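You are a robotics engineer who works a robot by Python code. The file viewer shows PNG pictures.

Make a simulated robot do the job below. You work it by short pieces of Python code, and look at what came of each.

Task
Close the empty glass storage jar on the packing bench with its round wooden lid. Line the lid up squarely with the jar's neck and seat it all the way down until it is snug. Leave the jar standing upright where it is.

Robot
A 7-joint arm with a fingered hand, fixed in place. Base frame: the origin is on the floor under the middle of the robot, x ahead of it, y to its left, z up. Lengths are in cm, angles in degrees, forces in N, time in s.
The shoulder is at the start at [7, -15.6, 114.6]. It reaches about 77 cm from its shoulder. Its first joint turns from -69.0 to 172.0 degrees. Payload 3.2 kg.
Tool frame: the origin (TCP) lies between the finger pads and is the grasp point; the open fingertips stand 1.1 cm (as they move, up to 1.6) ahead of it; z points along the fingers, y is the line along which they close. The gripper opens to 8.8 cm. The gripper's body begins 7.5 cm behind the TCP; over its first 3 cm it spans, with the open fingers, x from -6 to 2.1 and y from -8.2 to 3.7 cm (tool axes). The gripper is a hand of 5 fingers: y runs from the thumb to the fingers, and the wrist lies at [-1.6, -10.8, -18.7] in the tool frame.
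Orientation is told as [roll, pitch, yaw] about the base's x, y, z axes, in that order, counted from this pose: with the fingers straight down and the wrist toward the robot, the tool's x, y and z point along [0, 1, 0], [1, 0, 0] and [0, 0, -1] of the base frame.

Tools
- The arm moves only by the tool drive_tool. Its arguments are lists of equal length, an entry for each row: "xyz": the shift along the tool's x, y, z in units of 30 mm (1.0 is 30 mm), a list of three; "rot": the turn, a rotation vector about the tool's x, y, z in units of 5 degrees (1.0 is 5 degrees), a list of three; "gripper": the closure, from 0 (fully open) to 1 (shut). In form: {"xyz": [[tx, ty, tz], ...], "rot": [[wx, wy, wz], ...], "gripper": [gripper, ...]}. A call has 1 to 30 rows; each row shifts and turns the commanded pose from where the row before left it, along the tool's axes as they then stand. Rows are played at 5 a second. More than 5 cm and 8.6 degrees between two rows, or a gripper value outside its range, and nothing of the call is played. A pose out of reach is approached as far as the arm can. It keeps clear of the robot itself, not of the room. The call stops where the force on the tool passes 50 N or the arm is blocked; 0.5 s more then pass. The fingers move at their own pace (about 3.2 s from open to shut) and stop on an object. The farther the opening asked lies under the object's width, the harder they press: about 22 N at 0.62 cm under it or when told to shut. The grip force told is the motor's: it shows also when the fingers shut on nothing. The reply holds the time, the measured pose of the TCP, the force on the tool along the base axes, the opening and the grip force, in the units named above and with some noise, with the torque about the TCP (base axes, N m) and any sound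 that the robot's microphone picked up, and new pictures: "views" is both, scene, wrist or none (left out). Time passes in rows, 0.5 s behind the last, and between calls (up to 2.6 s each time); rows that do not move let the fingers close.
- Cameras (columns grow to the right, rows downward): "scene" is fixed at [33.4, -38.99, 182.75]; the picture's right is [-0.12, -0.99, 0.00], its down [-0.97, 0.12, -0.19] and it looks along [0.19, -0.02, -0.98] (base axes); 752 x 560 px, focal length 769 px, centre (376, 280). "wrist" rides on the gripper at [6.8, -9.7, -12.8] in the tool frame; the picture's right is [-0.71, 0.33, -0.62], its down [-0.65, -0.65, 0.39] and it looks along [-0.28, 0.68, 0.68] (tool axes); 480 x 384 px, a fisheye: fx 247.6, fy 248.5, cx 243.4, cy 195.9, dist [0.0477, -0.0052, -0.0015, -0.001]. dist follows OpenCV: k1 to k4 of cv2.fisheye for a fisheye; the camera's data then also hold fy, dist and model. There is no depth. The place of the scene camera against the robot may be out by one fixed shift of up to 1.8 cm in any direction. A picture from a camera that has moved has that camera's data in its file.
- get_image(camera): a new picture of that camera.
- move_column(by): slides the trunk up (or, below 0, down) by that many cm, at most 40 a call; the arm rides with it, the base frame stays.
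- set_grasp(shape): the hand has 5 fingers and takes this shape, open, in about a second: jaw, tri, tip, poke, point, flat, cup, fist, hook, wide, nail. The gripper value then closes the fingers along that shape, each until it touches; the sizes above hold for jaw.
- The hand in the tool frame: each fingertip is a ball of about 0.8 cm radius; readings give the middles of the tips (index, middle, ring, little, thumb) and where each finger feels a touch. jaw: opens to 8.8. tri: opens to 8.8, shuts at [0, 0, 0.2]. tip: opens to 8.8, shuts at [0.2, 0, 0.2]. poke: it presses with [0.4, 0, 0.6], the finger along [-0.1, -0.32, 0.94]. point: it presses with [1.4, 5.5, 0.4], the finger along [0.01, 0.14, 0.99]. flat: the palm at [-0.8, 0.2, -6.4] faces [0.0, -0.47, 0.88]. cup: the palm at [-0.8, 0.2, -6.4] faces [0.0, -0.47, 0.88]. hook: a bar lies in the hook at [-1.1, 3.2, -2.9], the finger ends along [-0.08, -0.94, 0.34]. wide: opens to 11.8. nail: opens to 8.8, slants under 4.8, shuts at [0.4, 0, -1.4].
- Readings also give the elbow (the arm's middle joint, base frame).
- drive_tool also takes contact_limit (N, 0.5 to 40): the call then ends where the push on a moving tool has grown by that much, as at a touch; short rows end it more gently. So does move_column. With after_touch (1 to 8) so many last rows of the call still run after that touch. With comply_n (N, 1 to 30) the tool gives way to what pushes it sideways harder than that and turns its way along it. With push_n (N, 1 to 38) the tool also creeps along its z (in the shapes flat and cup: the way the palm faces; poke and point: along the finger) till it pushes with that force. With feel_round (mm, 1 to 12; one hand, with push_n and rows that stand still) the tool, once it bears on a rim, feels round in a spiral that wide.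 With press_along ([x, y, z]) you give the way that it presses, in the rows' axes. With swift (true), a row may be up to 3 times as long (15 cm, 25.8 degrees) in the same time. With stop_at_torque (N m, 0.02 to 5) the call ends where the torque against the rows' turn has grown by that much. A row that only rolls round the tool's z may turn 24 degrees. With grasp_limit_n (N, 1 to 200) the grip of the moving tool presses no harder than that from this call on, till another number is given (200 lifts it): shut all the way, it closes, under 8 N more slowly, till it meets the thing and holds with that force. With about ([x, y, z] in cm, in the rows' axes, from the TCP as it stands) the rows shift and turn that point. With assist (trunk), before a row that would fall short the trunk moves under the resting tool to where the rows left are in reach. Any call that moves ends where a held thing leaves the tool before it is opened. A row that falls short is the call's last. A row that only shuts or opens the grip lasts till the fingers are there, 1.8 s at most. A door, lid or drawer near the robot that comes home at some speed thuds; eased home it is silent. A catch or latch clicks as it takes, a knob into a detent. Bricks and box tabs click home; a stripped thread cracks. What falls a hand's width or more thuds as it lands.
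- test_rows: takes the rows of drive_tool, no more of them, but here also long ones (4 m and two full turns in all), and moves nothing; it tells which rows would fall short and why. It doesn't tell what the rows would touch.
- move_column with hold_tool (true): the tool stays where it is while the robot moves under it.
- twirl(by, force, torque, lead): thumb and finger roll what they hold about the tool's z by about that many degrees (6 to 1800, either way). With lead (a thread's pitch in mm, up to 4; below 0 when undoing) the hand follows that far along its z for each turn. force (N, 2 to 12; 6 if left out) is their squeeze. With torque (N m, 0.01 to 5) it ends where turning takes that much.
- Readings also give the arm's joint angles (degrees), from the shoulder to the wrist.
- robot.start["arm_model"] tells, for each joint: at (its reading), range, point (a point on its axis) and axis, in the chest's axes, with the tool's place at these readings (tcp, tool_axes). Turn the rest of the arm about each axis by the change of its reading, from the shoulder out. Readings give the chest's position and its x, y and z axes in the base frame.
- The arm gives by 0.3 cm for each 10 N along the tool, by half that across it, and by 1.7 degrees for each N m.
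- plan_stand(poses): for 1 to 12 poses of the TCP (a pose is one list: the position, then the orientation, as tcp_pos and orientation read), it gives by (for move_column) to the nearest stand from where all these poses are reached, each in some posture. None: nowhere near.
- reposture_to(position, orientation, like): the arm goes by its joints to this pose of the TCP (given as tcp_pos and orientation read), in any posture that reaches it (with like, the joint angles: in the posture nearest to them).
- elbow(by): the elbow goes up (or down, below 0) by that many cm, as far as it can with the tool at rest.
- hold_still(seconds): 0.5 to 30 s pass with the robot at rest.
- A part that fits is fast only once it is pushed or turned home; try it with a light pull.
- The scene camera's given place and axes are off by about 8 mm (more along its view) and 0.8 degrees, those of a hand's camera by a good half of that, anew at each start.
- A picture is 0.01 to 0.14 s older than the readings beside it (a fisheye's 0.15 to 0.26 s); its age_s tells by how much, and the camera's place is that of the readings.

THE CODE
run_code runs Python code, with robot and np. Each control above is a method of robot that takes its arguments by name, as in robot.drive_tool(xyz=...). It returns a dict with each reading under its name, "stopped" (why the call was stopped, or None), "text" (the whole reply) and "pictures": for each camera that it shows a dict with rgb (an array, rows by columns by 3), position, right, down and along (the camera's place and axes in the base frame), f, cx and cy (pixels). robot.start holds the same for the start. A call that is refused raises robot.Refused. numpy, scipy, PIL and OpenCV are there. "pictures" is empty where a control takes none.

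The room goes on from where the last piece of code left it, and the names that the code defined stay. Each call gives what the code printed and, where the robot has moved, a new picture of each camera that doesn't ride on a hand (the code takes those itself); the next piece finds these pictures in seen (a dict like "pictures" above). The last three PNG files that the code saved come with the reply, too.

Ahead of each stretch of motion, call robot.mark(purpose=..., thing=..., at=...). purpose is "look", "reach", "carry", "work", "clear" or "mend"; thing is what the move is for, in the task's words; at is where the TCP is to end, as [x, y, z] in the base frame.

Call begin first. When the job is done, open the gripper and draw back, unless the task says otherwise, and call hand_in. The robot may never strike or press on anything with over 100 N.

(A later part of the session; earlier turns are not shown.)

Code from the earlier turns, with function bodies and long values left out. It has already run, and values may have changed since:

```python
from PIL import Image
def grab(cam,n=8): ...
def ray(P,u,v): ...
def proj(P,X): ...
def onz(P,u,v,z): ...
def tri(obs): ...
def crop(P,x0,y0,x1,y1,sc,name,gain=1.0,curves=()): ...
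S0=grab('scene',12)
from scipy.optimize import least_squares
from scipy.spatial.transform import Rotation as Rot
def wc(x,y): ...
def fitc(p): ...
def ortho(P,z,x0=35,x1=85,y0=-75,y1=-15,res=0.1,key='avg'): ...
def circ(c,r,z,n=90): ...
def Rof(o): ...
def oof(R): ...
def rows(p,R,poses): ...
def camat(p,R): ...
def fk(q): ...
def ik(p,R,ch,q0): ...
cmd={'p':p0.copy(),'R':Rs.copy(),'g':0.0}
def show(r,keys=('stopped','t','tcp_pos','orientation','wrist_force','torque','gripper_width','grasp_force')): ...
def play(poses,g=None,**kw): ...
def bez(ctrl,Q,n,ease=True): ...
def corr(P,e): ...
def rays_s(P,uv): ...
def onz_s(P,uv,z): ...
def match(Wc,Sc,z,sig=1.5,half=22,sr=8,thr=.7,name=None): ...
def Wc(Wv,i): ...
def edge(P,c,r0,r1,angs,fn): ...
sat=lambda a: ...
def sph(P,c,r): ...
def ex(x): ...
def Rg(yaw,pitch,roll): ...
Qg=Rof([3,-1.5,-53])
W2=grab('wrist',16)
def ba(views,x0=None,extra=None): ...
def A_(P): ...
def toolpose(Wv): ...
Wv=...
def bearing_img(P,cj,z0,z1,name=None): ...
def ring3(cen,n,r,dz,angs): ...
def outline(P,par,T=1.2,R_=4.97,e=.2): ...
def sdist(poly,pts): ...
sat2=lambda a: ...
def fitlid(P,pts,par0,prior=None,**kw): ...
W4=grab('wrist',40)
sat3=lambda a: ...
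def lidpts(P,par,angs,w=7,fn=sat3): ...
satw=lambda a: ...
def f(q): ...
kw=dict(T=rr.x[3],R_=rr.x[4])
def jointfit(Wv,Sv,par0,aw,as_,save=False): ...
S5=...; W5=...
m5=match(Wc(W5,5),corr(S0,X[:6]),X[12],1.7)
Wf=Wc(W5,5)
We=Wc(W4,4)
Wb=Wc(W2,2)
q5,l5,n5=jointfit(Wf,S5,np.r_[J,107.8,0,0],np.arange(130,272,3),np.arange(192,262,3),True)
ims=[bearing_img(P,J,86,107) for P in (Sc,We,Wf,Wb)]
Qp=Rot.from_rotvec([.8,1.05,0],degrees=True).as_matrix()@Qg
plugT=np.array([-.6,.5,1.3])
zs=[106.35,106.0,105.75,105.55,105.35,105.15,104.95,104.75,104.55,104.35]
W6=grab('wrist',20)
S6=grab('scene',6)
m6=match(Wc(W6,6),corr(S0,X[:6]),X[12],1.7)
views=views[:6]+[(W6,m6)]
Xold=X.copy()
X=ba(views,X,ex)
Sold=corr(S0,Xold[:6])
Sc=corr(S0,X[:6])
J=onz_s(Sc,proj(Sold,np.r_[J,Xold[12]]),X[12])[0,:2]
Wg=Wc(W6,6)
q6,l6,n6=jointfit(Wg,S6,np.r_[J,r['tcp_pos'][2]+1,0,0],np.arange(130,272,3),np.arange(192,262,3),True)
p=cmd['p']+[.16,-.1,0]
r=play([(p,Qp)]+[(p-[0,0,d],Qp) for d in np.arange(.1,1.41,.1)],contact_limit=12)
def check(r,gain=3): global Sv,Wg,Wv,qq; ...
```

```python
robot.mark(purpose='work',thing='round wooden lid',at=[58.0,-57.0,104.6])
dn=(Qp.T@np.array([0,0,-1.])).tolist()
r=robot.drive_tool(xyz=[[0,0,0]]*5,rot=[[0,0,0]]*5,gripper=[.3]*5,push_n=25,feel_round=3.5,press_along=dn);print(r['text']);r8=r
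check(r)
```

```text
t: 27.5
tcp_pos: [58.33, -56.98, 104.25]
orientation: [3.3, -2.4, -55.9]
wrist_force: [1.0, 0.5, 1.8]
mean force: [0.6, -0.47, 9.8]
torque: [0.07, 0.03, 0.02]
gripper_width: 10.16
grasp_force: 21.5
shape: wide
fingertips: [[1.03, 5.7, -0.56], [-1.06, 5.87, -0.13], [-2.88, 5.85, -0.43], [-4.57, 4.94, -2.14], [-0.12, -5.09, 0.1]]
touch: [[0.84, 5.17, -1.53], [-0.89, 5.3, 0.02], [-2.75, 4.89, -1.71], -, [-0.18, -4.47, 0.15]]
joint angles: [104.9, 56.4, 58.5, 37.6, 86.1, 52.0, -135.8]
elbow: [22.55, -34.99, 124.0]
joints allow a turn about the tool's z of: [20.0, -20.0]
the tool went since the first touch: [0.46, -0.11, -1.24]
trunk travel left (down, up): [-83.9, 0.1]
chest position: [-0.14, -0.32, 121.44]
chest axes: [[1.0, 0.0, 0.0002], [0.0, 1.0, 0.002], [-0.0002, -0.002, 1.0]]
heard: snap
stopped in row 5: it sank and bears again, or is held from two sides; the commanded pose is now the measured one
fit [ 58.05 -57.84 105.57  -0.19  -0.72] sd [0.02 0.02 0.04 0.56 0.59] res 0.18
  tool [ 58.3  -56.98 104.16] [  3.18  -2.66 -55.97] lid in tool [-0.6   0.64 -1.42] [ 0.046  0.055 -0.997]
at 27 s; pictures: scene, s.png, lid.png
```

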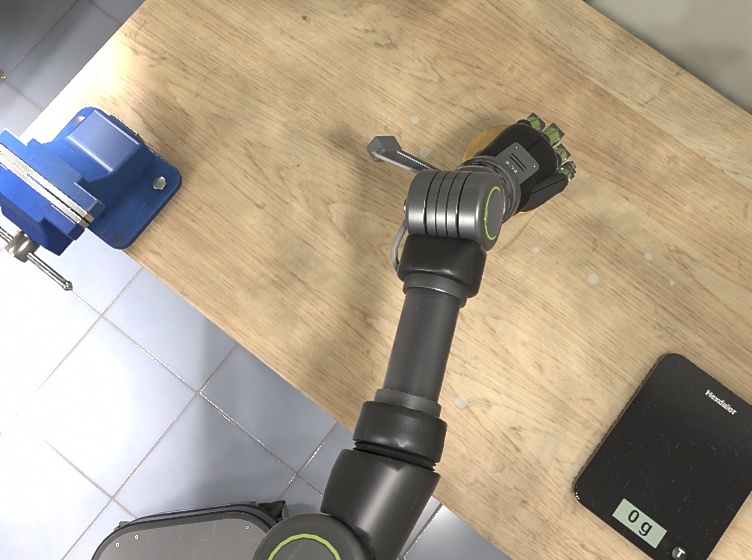

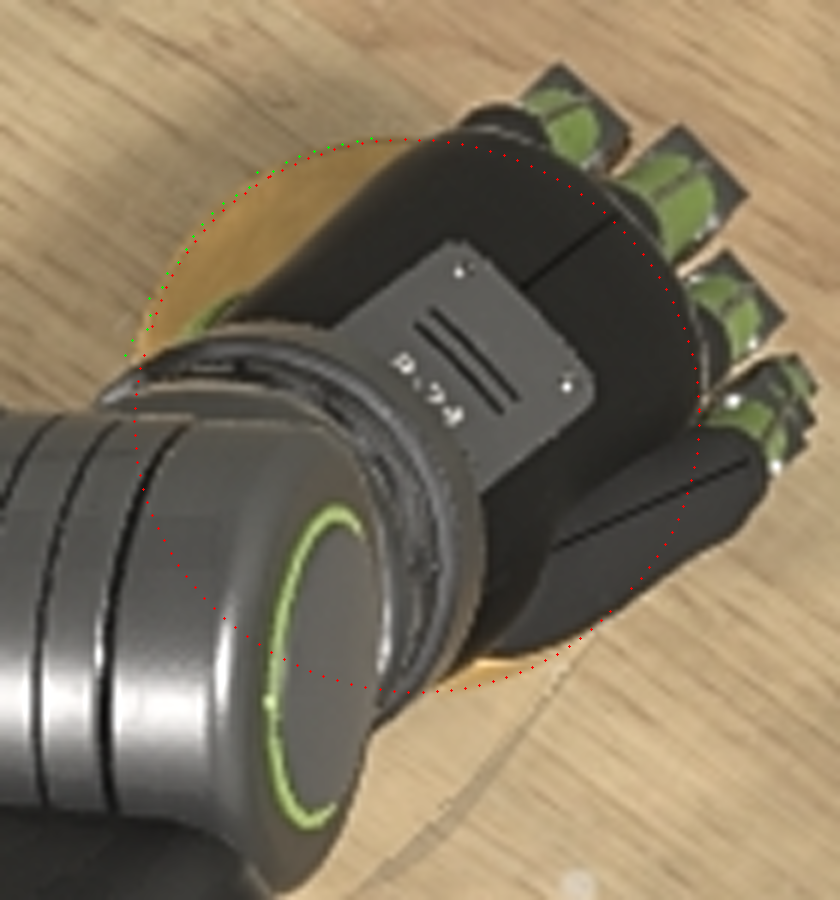

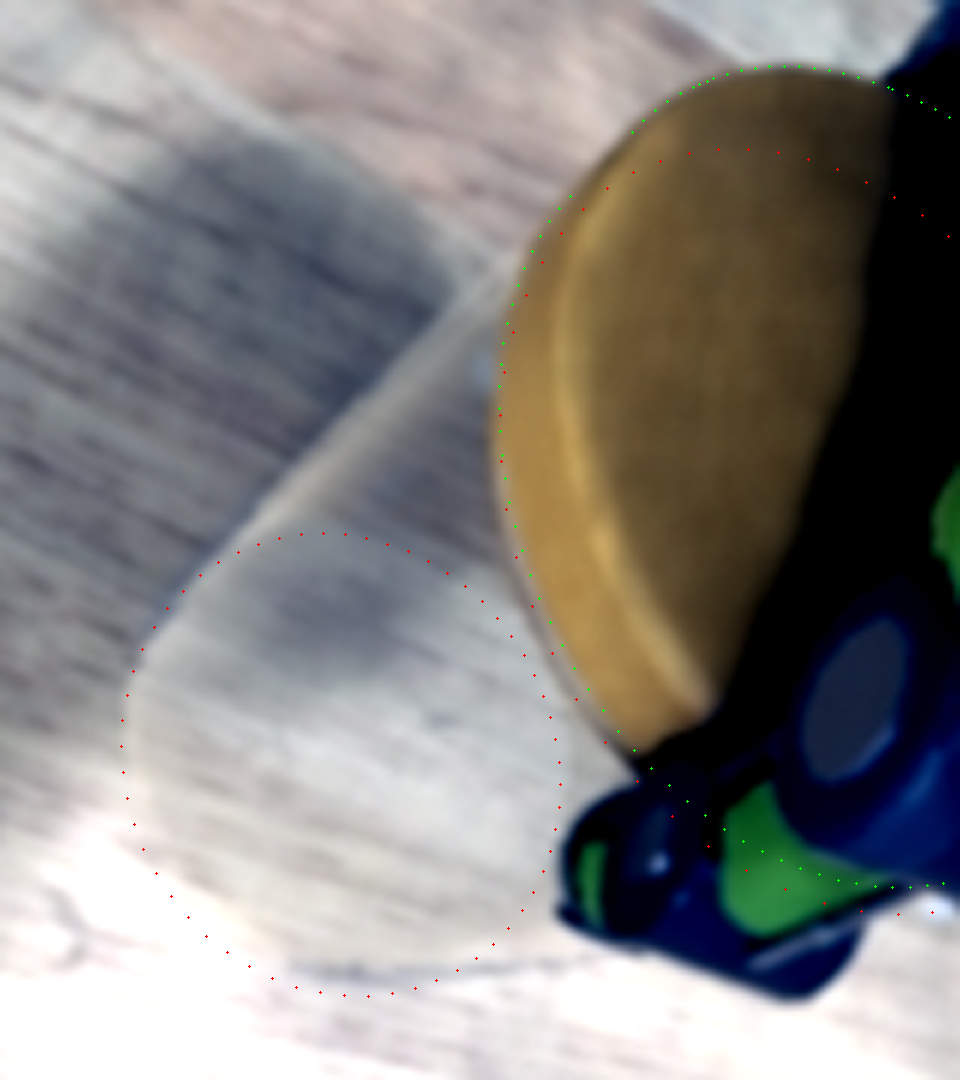

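```python
cmd['p']=np.array(r['tcp_pos']);cmd['R']=Rof(r['orientation']);Qs=cmd['R'];ps_=cmd['p'].copy()
W8,S8=Wv,Sv
robot.mark(purpose='work',thing='round wooden lid',at=(ps_+[0,0,.4]).tolist())
r=play([(ps_+[0,0,d],Qs) for d in (.1,.2,.3,.4,.4,.4,.4,.4)]);print(r['text']);r9=r
check(r)
```

```text
t: 29.2
tcp_pos: [58.4, -56.88, 104.25]
orientation: [3.0, -2.4, -55.9]
wrist_force: [-1.1, 0.3, -0.4]
mean force: [-1.0, 0.09, -0.65]
torque: [0.03, 0.03, -0.02]
gripper_width: 10.1
grasp_force: 22.6
shape: wide
fingertips: [[0.94, 5.76, -0.65], [-1.06, 5.87, -0.13], [-2.88, 5.85, -0.43], [-4.57, 4.94, -2.14], [0.02, -4.97, 0.11]]
touch: [[0.8, 5.26, -1.52], [-0.87, 5.33, 0.03], [-2.69, 4.86, -1.75], -, [-0.24, -4.44, 0.08]]
joint angles: [105.3, 56.5, 58.4, 38.1, 85.9, 52.4, -135.5]
elbow: [22.42, -34.98, 124.11]
joints allow a turn about the tool's z of: [20.0, -20.0]
trunk travel left (down, up): [-83.9, 0.1]
chest position: [0.11, -0.27, 121.35]
chest axes: [[1.0, 0.0, -0.0008], [0.0, 1.0, 0.0023], [0.0008, -0.0023, 1.0]]
fit [ 58.22 -57.8  105.67   1.67   1.11] sd [0.02 0.02 0.04 0.67 0.67] res 0.19
  tool [ 58.43 -56.98 104.19] [  3.17  -2.45 -55.93] lid in tool [-0.55  0.63 -1.49] [ 0.09   0.043 -0.995]
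at 29 s; pictures: scene, s.png, lid.png
```

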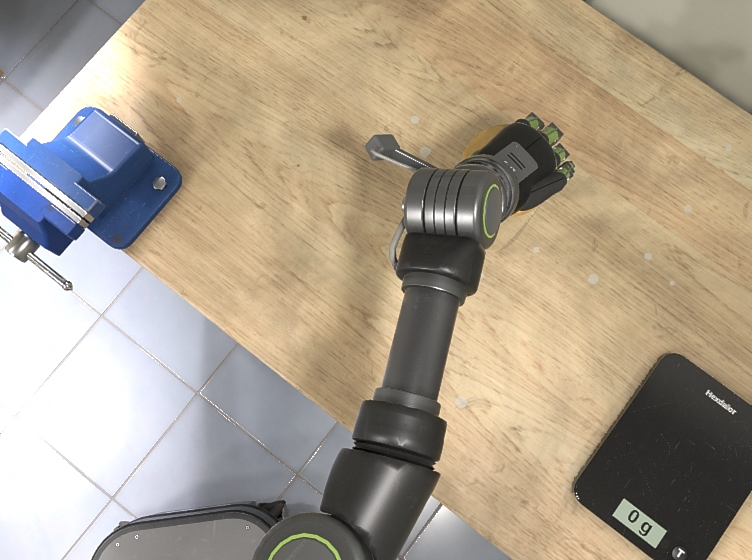

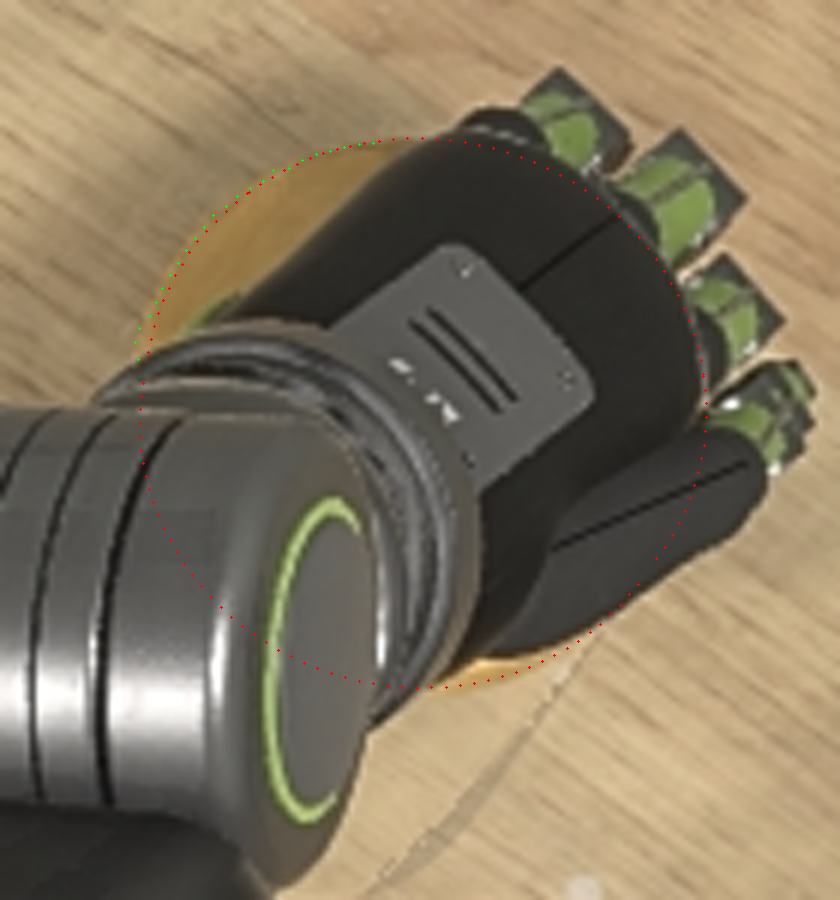

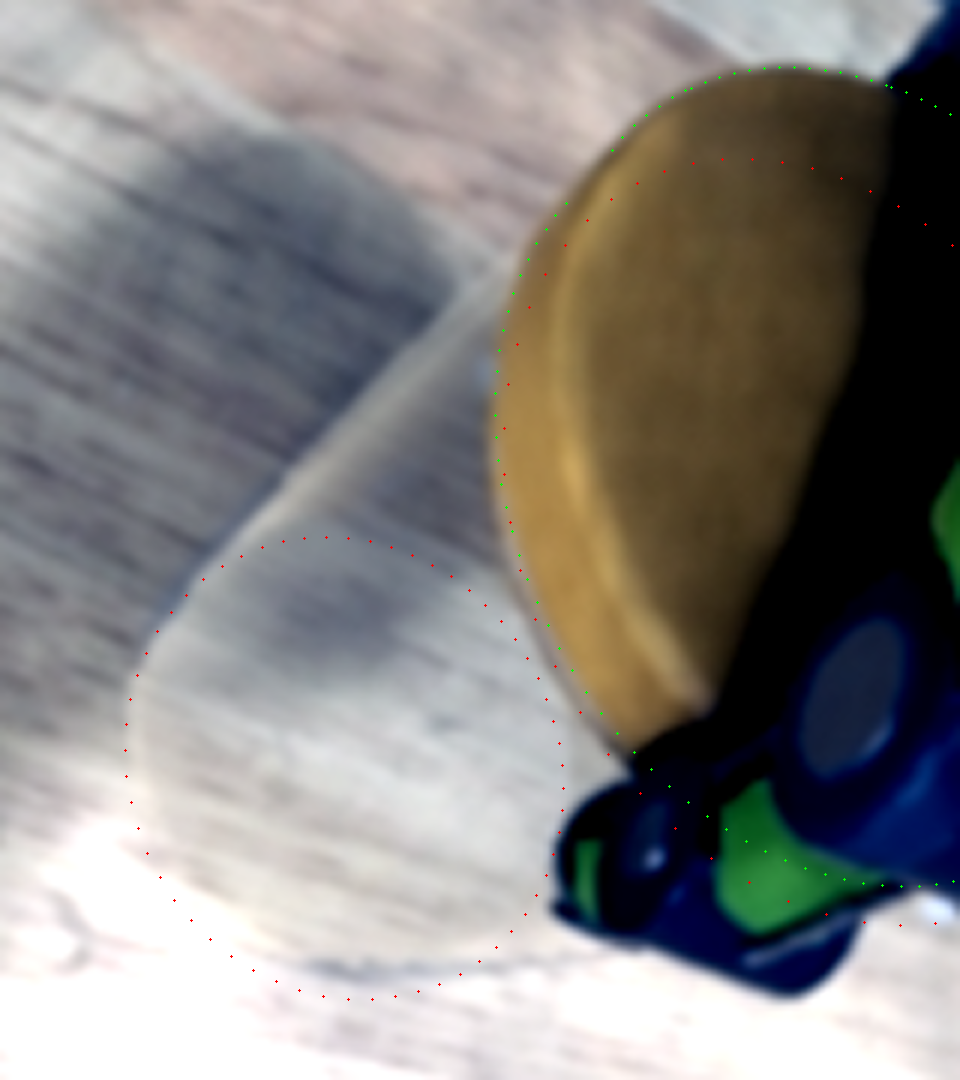

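```python
robot.mark(purpose='work',thing='round wooden lid',at=(ps_+[-.1,0,.8]).tolist())
r=play([(ps_+[-.1,0,d],Qs) for d in (.55,.7,.8,.8,.8,.8,.8)]);print(r['text']);r10=r
check(r)
```

```text
t: 30.7
tcp_pos: [58.31, -57.01, 104.44]
orientation: [3.1, -2.4, -56.0]
wrist_force: [0.2, -0.9, -5.4]
mean force: [-0.1, -0.02, -4.36]
torque: [0.03, -0.03, -0.02]
gripper_width: 10.1
grasp_force: 21.6
shape: wide
fingertips: [[1.02, 5.74, -0.65], [-1.06, 5.87, -0.13], [-2.88, 5.85, -0.43], [-4.57, 4.94, -2.14], [-0.15, -5.04, 0.09]]
touch: [[0.83, 5.13, -1.37], [-0.89, 5.28, 0.05], [-2.74, 4.88, -1.64], -, [-0.26, -4.53, 0.12]]
joint angles: [106.0, 57.0, 58.2, 38.8, 85.4, 52.6, -135.2]
elbow: [22.61, -35.34, 124.43]
joints allow a turn about the tool's z of: [20.0, -20.0]
trunk travel left (down, up): [-83.9, 0.1]
chest position: [0.22, -0.36, 121.35]
chest axes: [[1.0, 0.0, -0.0015], [0.0, 1.0, 0.0028], [0.0015, -0.0028, 1.0]]
fit [ 58.2  -57.89 105.85   1.48   1.15] sd [0.02 0.02 0.04 0.62 0.65] res 0.2
  tool [ 58.42 -57.06 104.4 ] [  3.18  -2.5  -55.97] lid in tool [-0.57  0.63 -1.46] [ 0.088  0.041 -0.995]
at 31 s; pictures: scene, s.png, lid.png
```

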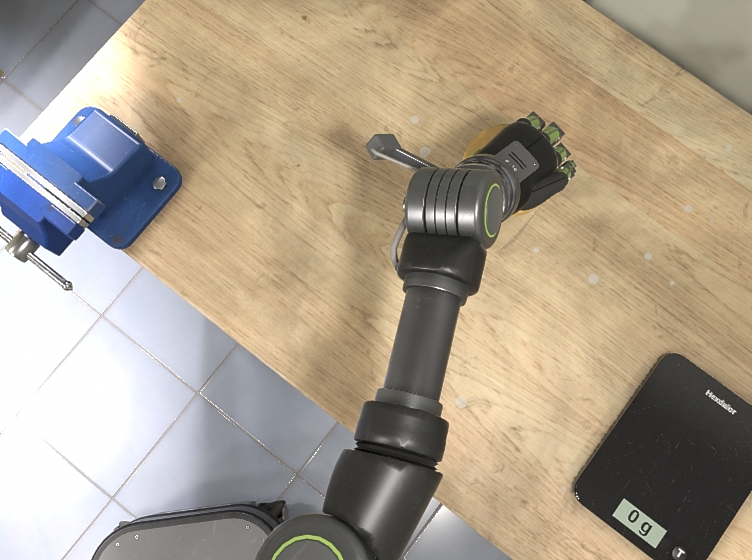

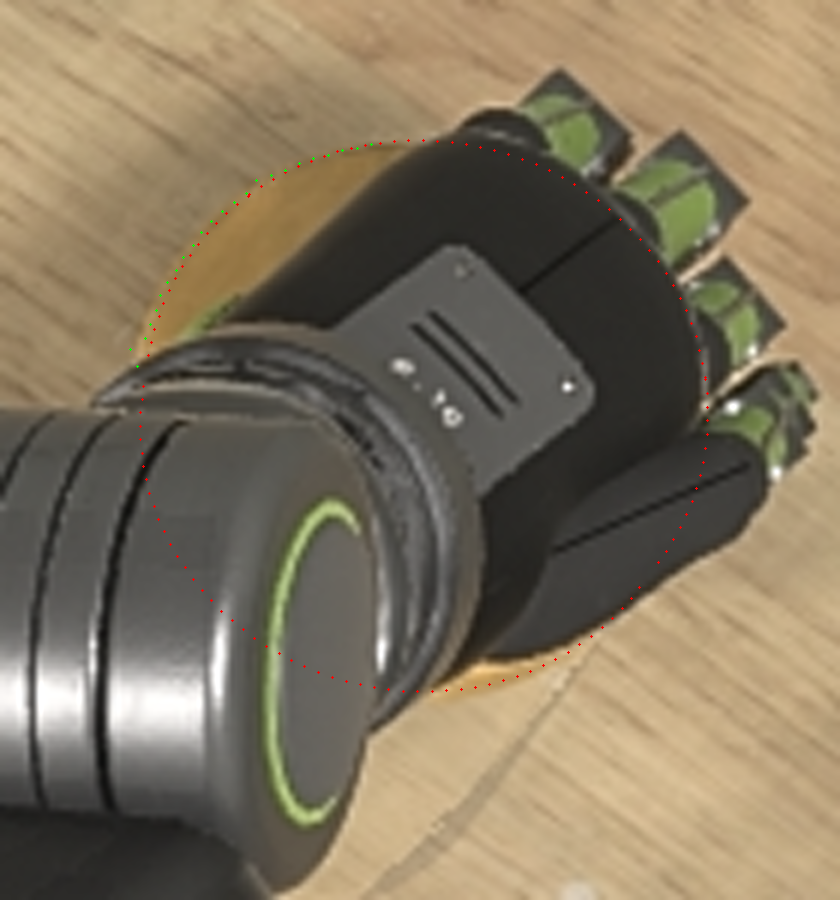

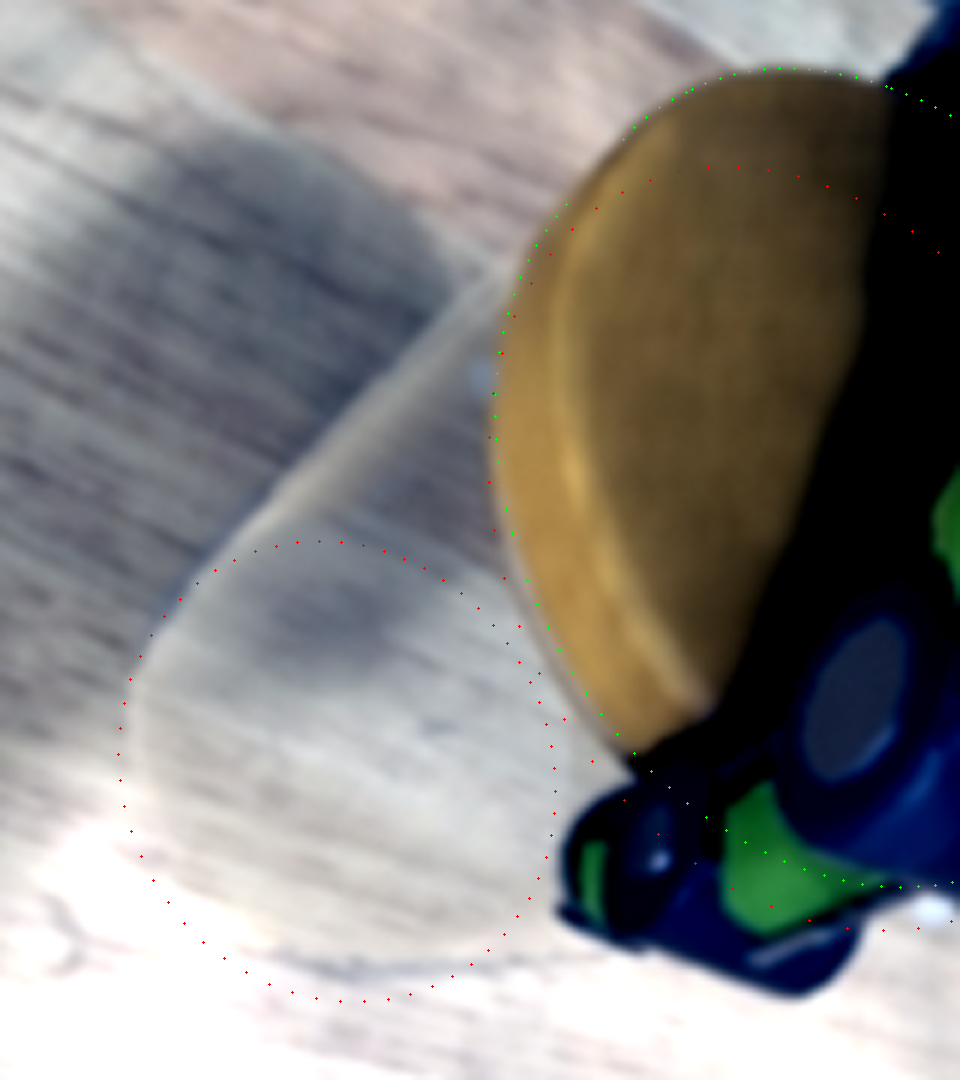

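```python
pd=ps_+[-.1,0,.15]
robot.mark(purpose='work',thing='round wooden lid',at=[58.3,-57.0,104.25])
r=play([(ps_+[-.1,0,d],Qs) for d in (.6,.4,.25,.15,.15,.15)]);print(r['text'])
if r['mean force'][2]>-1.2:
    robot.mark(purpose='clear',thing='round wooden lid',at=[44,-45,111])
    r=play([(pd,Qs)]*5,g=[.2,.13,.06,0,0]);print(r['text'])
Wv=grab('wrist',6)
P=camat([44,-45,111],Qs)
crop(Wv,0,0,480,384,2,'w.png',1.0,[(proj(P,circ(J,4.85,zz,40)),(255,0,0)) for zz in (104.05,87.5)])
```

```text
t: 32.2
tcp_pos: [58.42, -57.05, 104.29]
orientation: [3.0, -2.6, -56.0]
wrist_force: [0.9, 0.0, 2.9]
mean force: [0.56, -0.65, 2.95]
torque: [0.11, 0.06, 0.01]
gripper_width: 10.1
grasp_force: 22.2
shape: wide
fingertips: [[1.02, 5.74, -0.65], [-1.06, 5.87, -0.13], [-2.88, 5.85, -0.43], [-4.57, 4.94, -2.14], [-0.15, -5.04, 0.09]]
touch: [[0.76, 5.21, -1.49], [-0.89, 5.36, 0.01], [-2.64, 4.87, -1.66], -, [-0.23, -4.51, 0.12]]
joint angles: [105.1, 56.5, 58.3, 37.9, 85.8, 52.0, -135.5]
elbow: [22.63, -34.98, 124.14]
joints allow a turn about the tool's z of: [20.0, -20.0]
trunk travel left (down, up): [-83.9, 0.1]
chest position: [0.08, -0.32, 121.26]
chest axes: [[1.0, 0.0, -0.0005], [0.0, 1.0, 0.0019], [0.0005, -0.0019, 1.0]]
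t: 34.5
tcp_pos: [58.29, -57.1, 104.0]
orientation: [2.8, -2.7, -55.9]
wrist_force: [-0.1, -0.4, 0.5]
mean force: [0.0, -0.36, 0.87]
torque: [-0.01, 0.01, 0.02]
gripper_width: 11.75
grasp_force: 0.0
shape: wide
fingertips: [[0.86, 6.4, -0.99], [-1.01, 6.61, -0.62], [-2.83, 6.63, -1.0], [-4.89, 5.84, -2.86], [0.07, -6.82, -0.38]]
joint angles: [105.1, 56.6, 58.1, 38.3, 85.4, 51.8, -135.0]
elbow: [22.47, -35.08, 124.12]
joints allow a turn about the tool's z of: [20.0, -20.0]
trunk travel left (down, up): [-83.9, 0.1]
chest position: [0.12, -0.35, 121.26]
chest axes: [[1.0, 0.0, -0.0009], [0.0, 1.0, 0.0021], [0.0009, -0.0021, 1.0]]
at 35 s; pictures: scene, w.png
```

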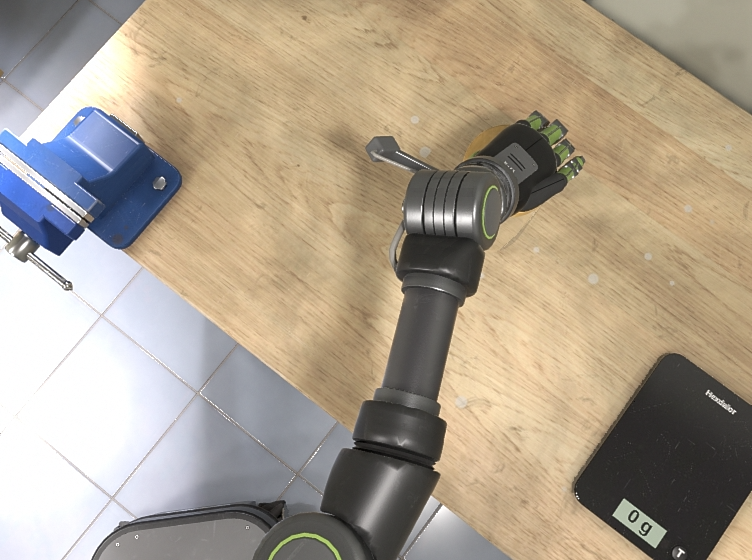

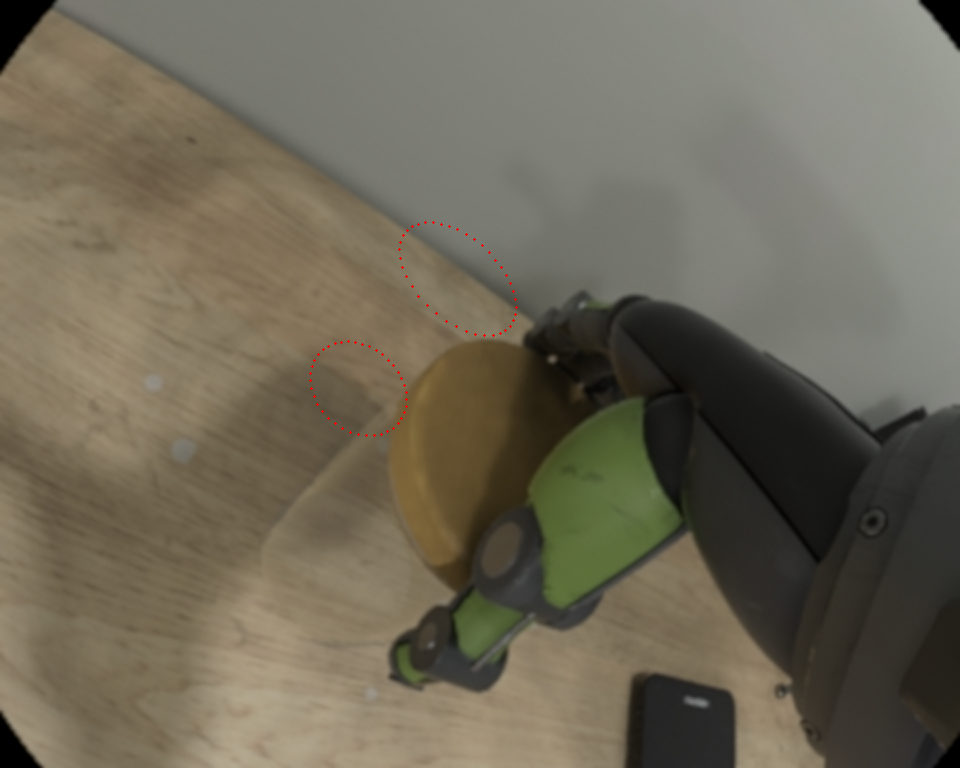

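```python
b=cmd['p'].copy()
offs=[(.05,-.05,.7),(.08,-.1,1.9),(.05,-.05,3.3),(-.4,.3,4.6),(-1.7,1.4,5.3),(-3.8,3.2,5.5),(-6.3,5.3,5.5),(-8.8,7.4,5.5),(-11.2,9.4,5.5),(-13.2,11.1,5.5),(-14.6,12.3,5.5),(-15.3,12.9,5.5)]
path=[(b+o,Qs) for o in offs]
x,ro=rows(cmd['p'],cmd['R'],path);t=robot.test_rows(xyz=x,rot=ro,gripper=[0]*len(x));print(t['text'])
if 'every row' in t['text']:
    robot.mark(purpose='clear',thing='round wooden lid',at=path[-1][0].tolist())
    r=play(path);print(r['text'])
    Wv=grab('wrist',30);Sv=grab('scene',8)
    a,b_=match(corr(Wv,X[6:12]),Sc,X[12],1.8);Pw=onz_s(Sc,a,X[12])
    e=least_squares(lambda e:np.r_[(proj(corr(Wv,X[6:12]+e),Pw)-b_).ravel()/.25,e/.2],np.zeros(6),loss='soft_l1').x
    Wg=corr(Wv,X[6:12]+e);qq,_,_=jointfit(Wg,Sv,np.r_[58.1,-57.8,105.7,0,0],np.arange(80,380,5),np.arange(0,360,5))
    u=proj(Wg,np.r_[J,99])[0].astype(int)
    crop(Wv,u[0]-70,u[1]-70,u[0]+70,u[1]+70,7,'w.png',1.8)
    crop(Sv,420,100,590,280,5,'s.png',1.0)
```

```text
every row is in reach
fingertips at the last pose, as now bent (base frame): [[47.3, -48.8, 110.8], [45.8, -50.0, 110.3], [44.3, -51.1, 110.6], [42.1, -51.6, 112.3], [39.2, -38.4, 109.5]]
t: 38.0
tcp_pos: [43.22, -44.16, 109.47]
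orientation: [2.8, -2.7, -55.9]
wrist_force: [0.0, -0.4, 0.1]
torque: [-0.01, 0.0, 0.01]
gripper_width: 11.8
grasp_force: 0.0
shape: wide
fingertips: [[0.91, 6.55, -1.14], [-1.01, 6.61, -0.62], [-2.83, 6.63, -1.0], [-4.88, 5.99, -3.06], [0.07, -6.82, -0.38]]
joint angles: [137.5, 102.9, 59.2, 115.4, 51.7, 90.4, -114.5]
elbow: [5.95, -40.45, 117.92]
joints allow a turn about the tool's z of: [130.0, -40.0]
trunk travel left (down, up): [-83.9, 0.1]
chest position: [0.04, -0.33, 121.26]
chest axes: [[1.0, 0.0, -0.0001], [0.0, 1.0, 0.002], [0.0001, -0.002, 1.0]]
fit [ 58.06 -57.79 105.85   1.07  -0.69] sd [0.01 0.01 0.01 0.21 0.17] res 0.19
  tool [ 43.01 -44.06 109.37] [  2.97  -2.85 -55.96] lid in tool [ 4.55 19.6   4.74] [ 0.06   0.07  -0.996]
at 38 s; pictures: scene, w.png, s.png
```

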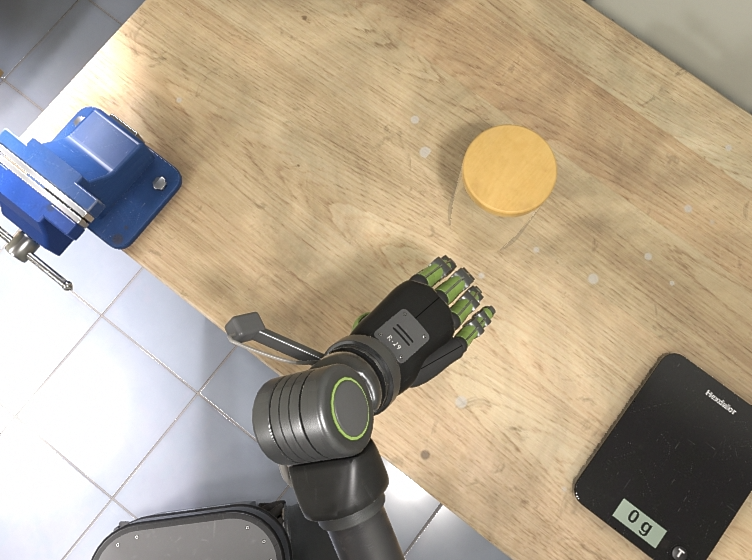

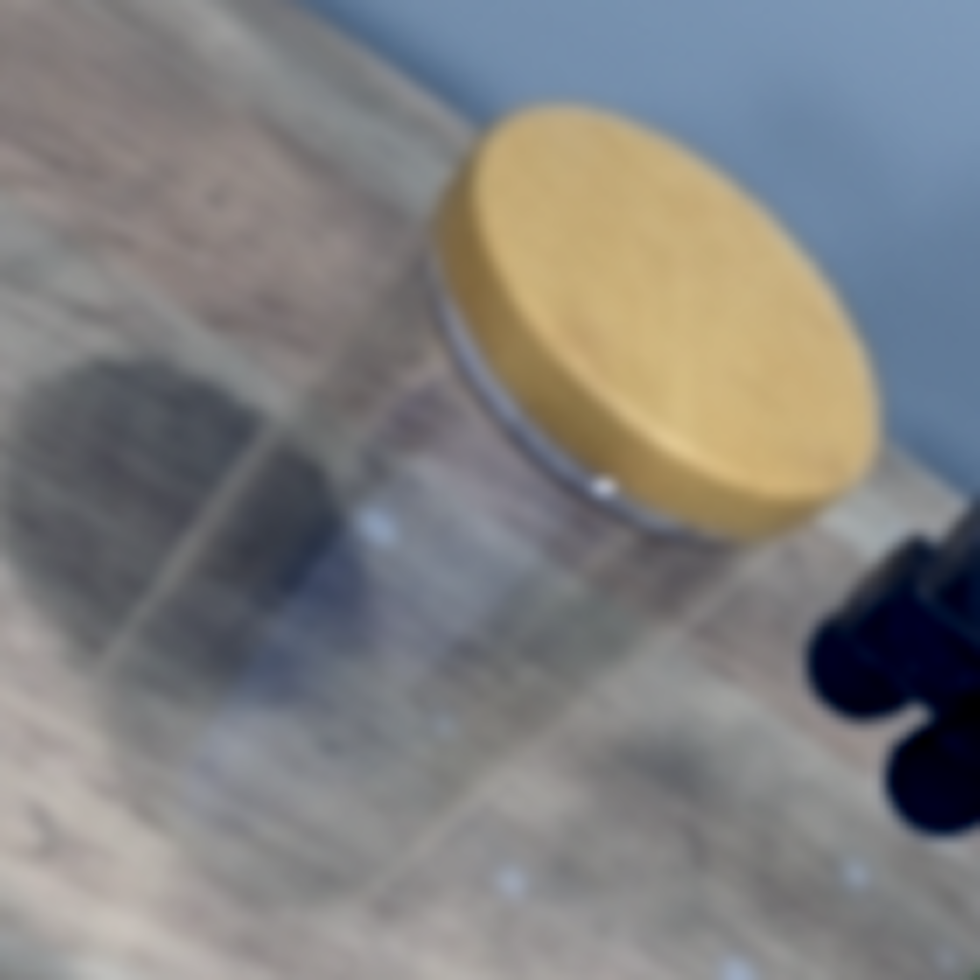

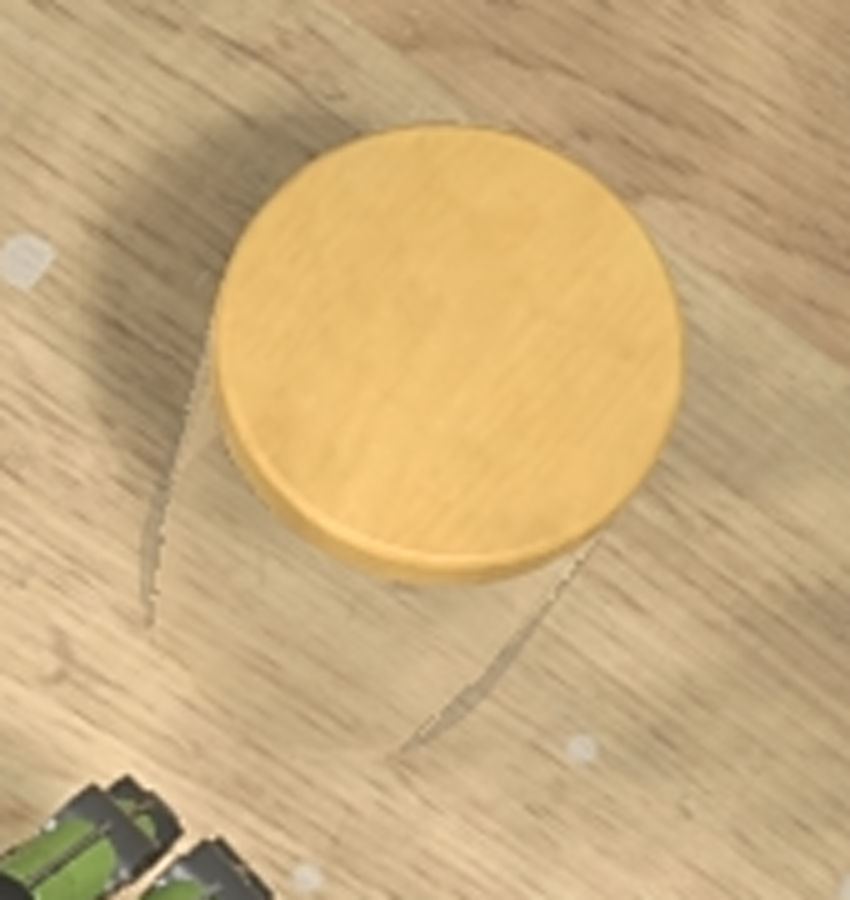

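```python
views=views[:7]+[(Wv,(a,b_))];X=ba(views,X,ex);Sc=corr(S0,X[:6])
Wg=Wc(Wv,7);qq,_,_=jointfit(Wg,Sv,np.r_[58.1,-57.8,105.7,0,0],np.arange(0,360,5),np.arange(0,360,5))
print('underside over bench',qq[2]-kw['T']-X[12])
cj=qq[:2]
ims=[bearing_img(P,cj,88,109) for P in (Wg,Wc(W2,2),corr(Sv,X[:6]),Sc)]
for im in ims[:2]: im[int(round((109-qq[2]+kw['T'])/.05)),::4]=(0,255,0)
Image.fromarray(np.vstack([np.hstack(ims[:2]),np.hstack(ims[2:])])).save('b.png')
```

```text
x [ 0.35  1.33 -0.53  0.88  0.66  0.3  -0.23  0.11 -0.18  0.3   0.36  0.17 87.62] 
sd [0.18 0.15 0.18 0.08 0.08 0.14 0.07 0.07 0.18 0.09 0.07 0.1  0.15]
48 0.23 [-0.08  0.04 -0.01  0.04 -0.01 -0.1 ]
131 0.06 [-0.07  0.06  0.11  0.09 -0.1  -0.01]
66 0.12 [ 0.1  -0.18 -0.05 -0.03 -0.03 -0.05]
71 0.09 [-0.01 -0.03  0.11 -0.01 -0.01 -0.01]
115 0.08 [-0.04  0.03 -0.06 -0.08  0.06  0.04]
54 0.11 [-0.02  0.1  -0.03 -0.    0.06  0.03]
58 0.08 [-0.   -0.02  0.06  0.04 -0.    0.04]
128 0.1 [ 0.08 -0.05 -0.14 -0.    0.05  0.06]
fit [ 58.04 -57.74 105.84   0.92  -0.84] sd [0.01 0.01 0.01 0.2  0.17] res 0.24
  tool [ 43.02 -44.07 109.33] [  2.97  -2.85 -55.95] lid in tool [ 4.56 19.55  4.71] [ 0.057  0.071 -0.996]
underside over bench 16.600181384608746
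D 30.39 n [-0.855 -0.519]
D 33.45 n [-0.947 -0.322]
D 32.03 n [-0.58  -0.814]
D 32.03 n [-0.58  -0.814]
at 38 s; pictures: b.png
```

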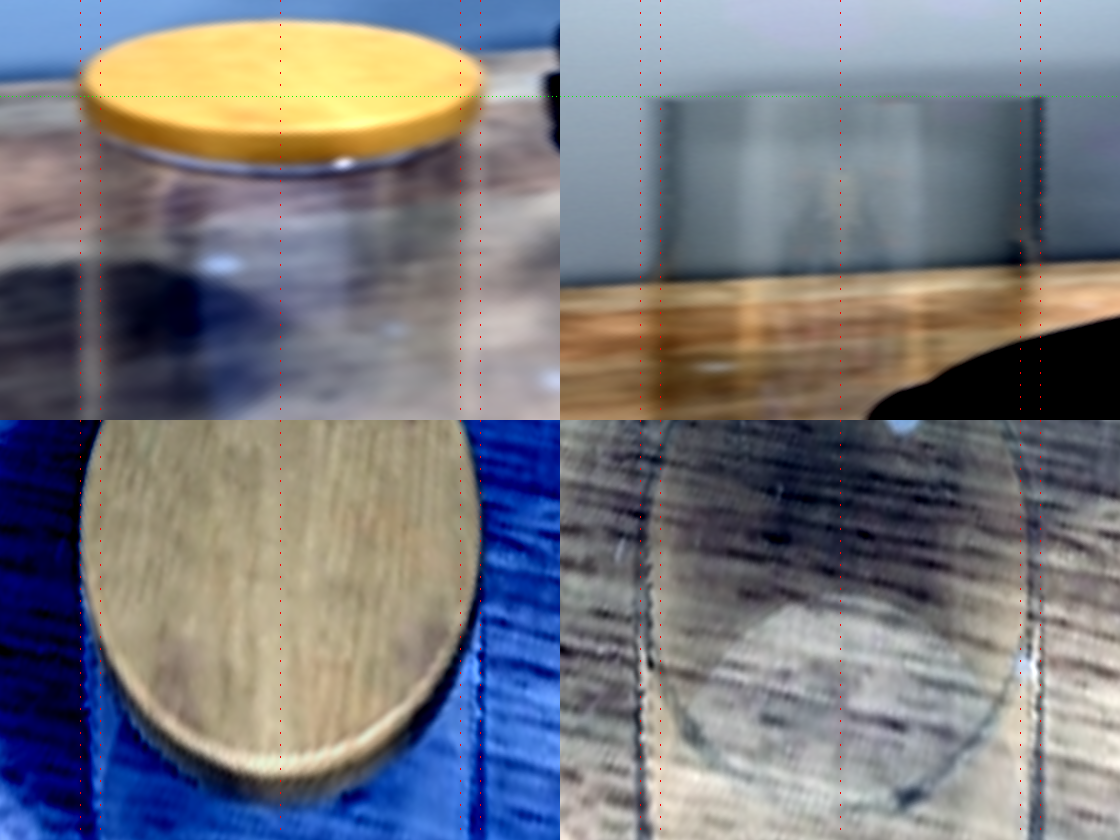

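Request:
hand_in()

```text
Handed in.
```

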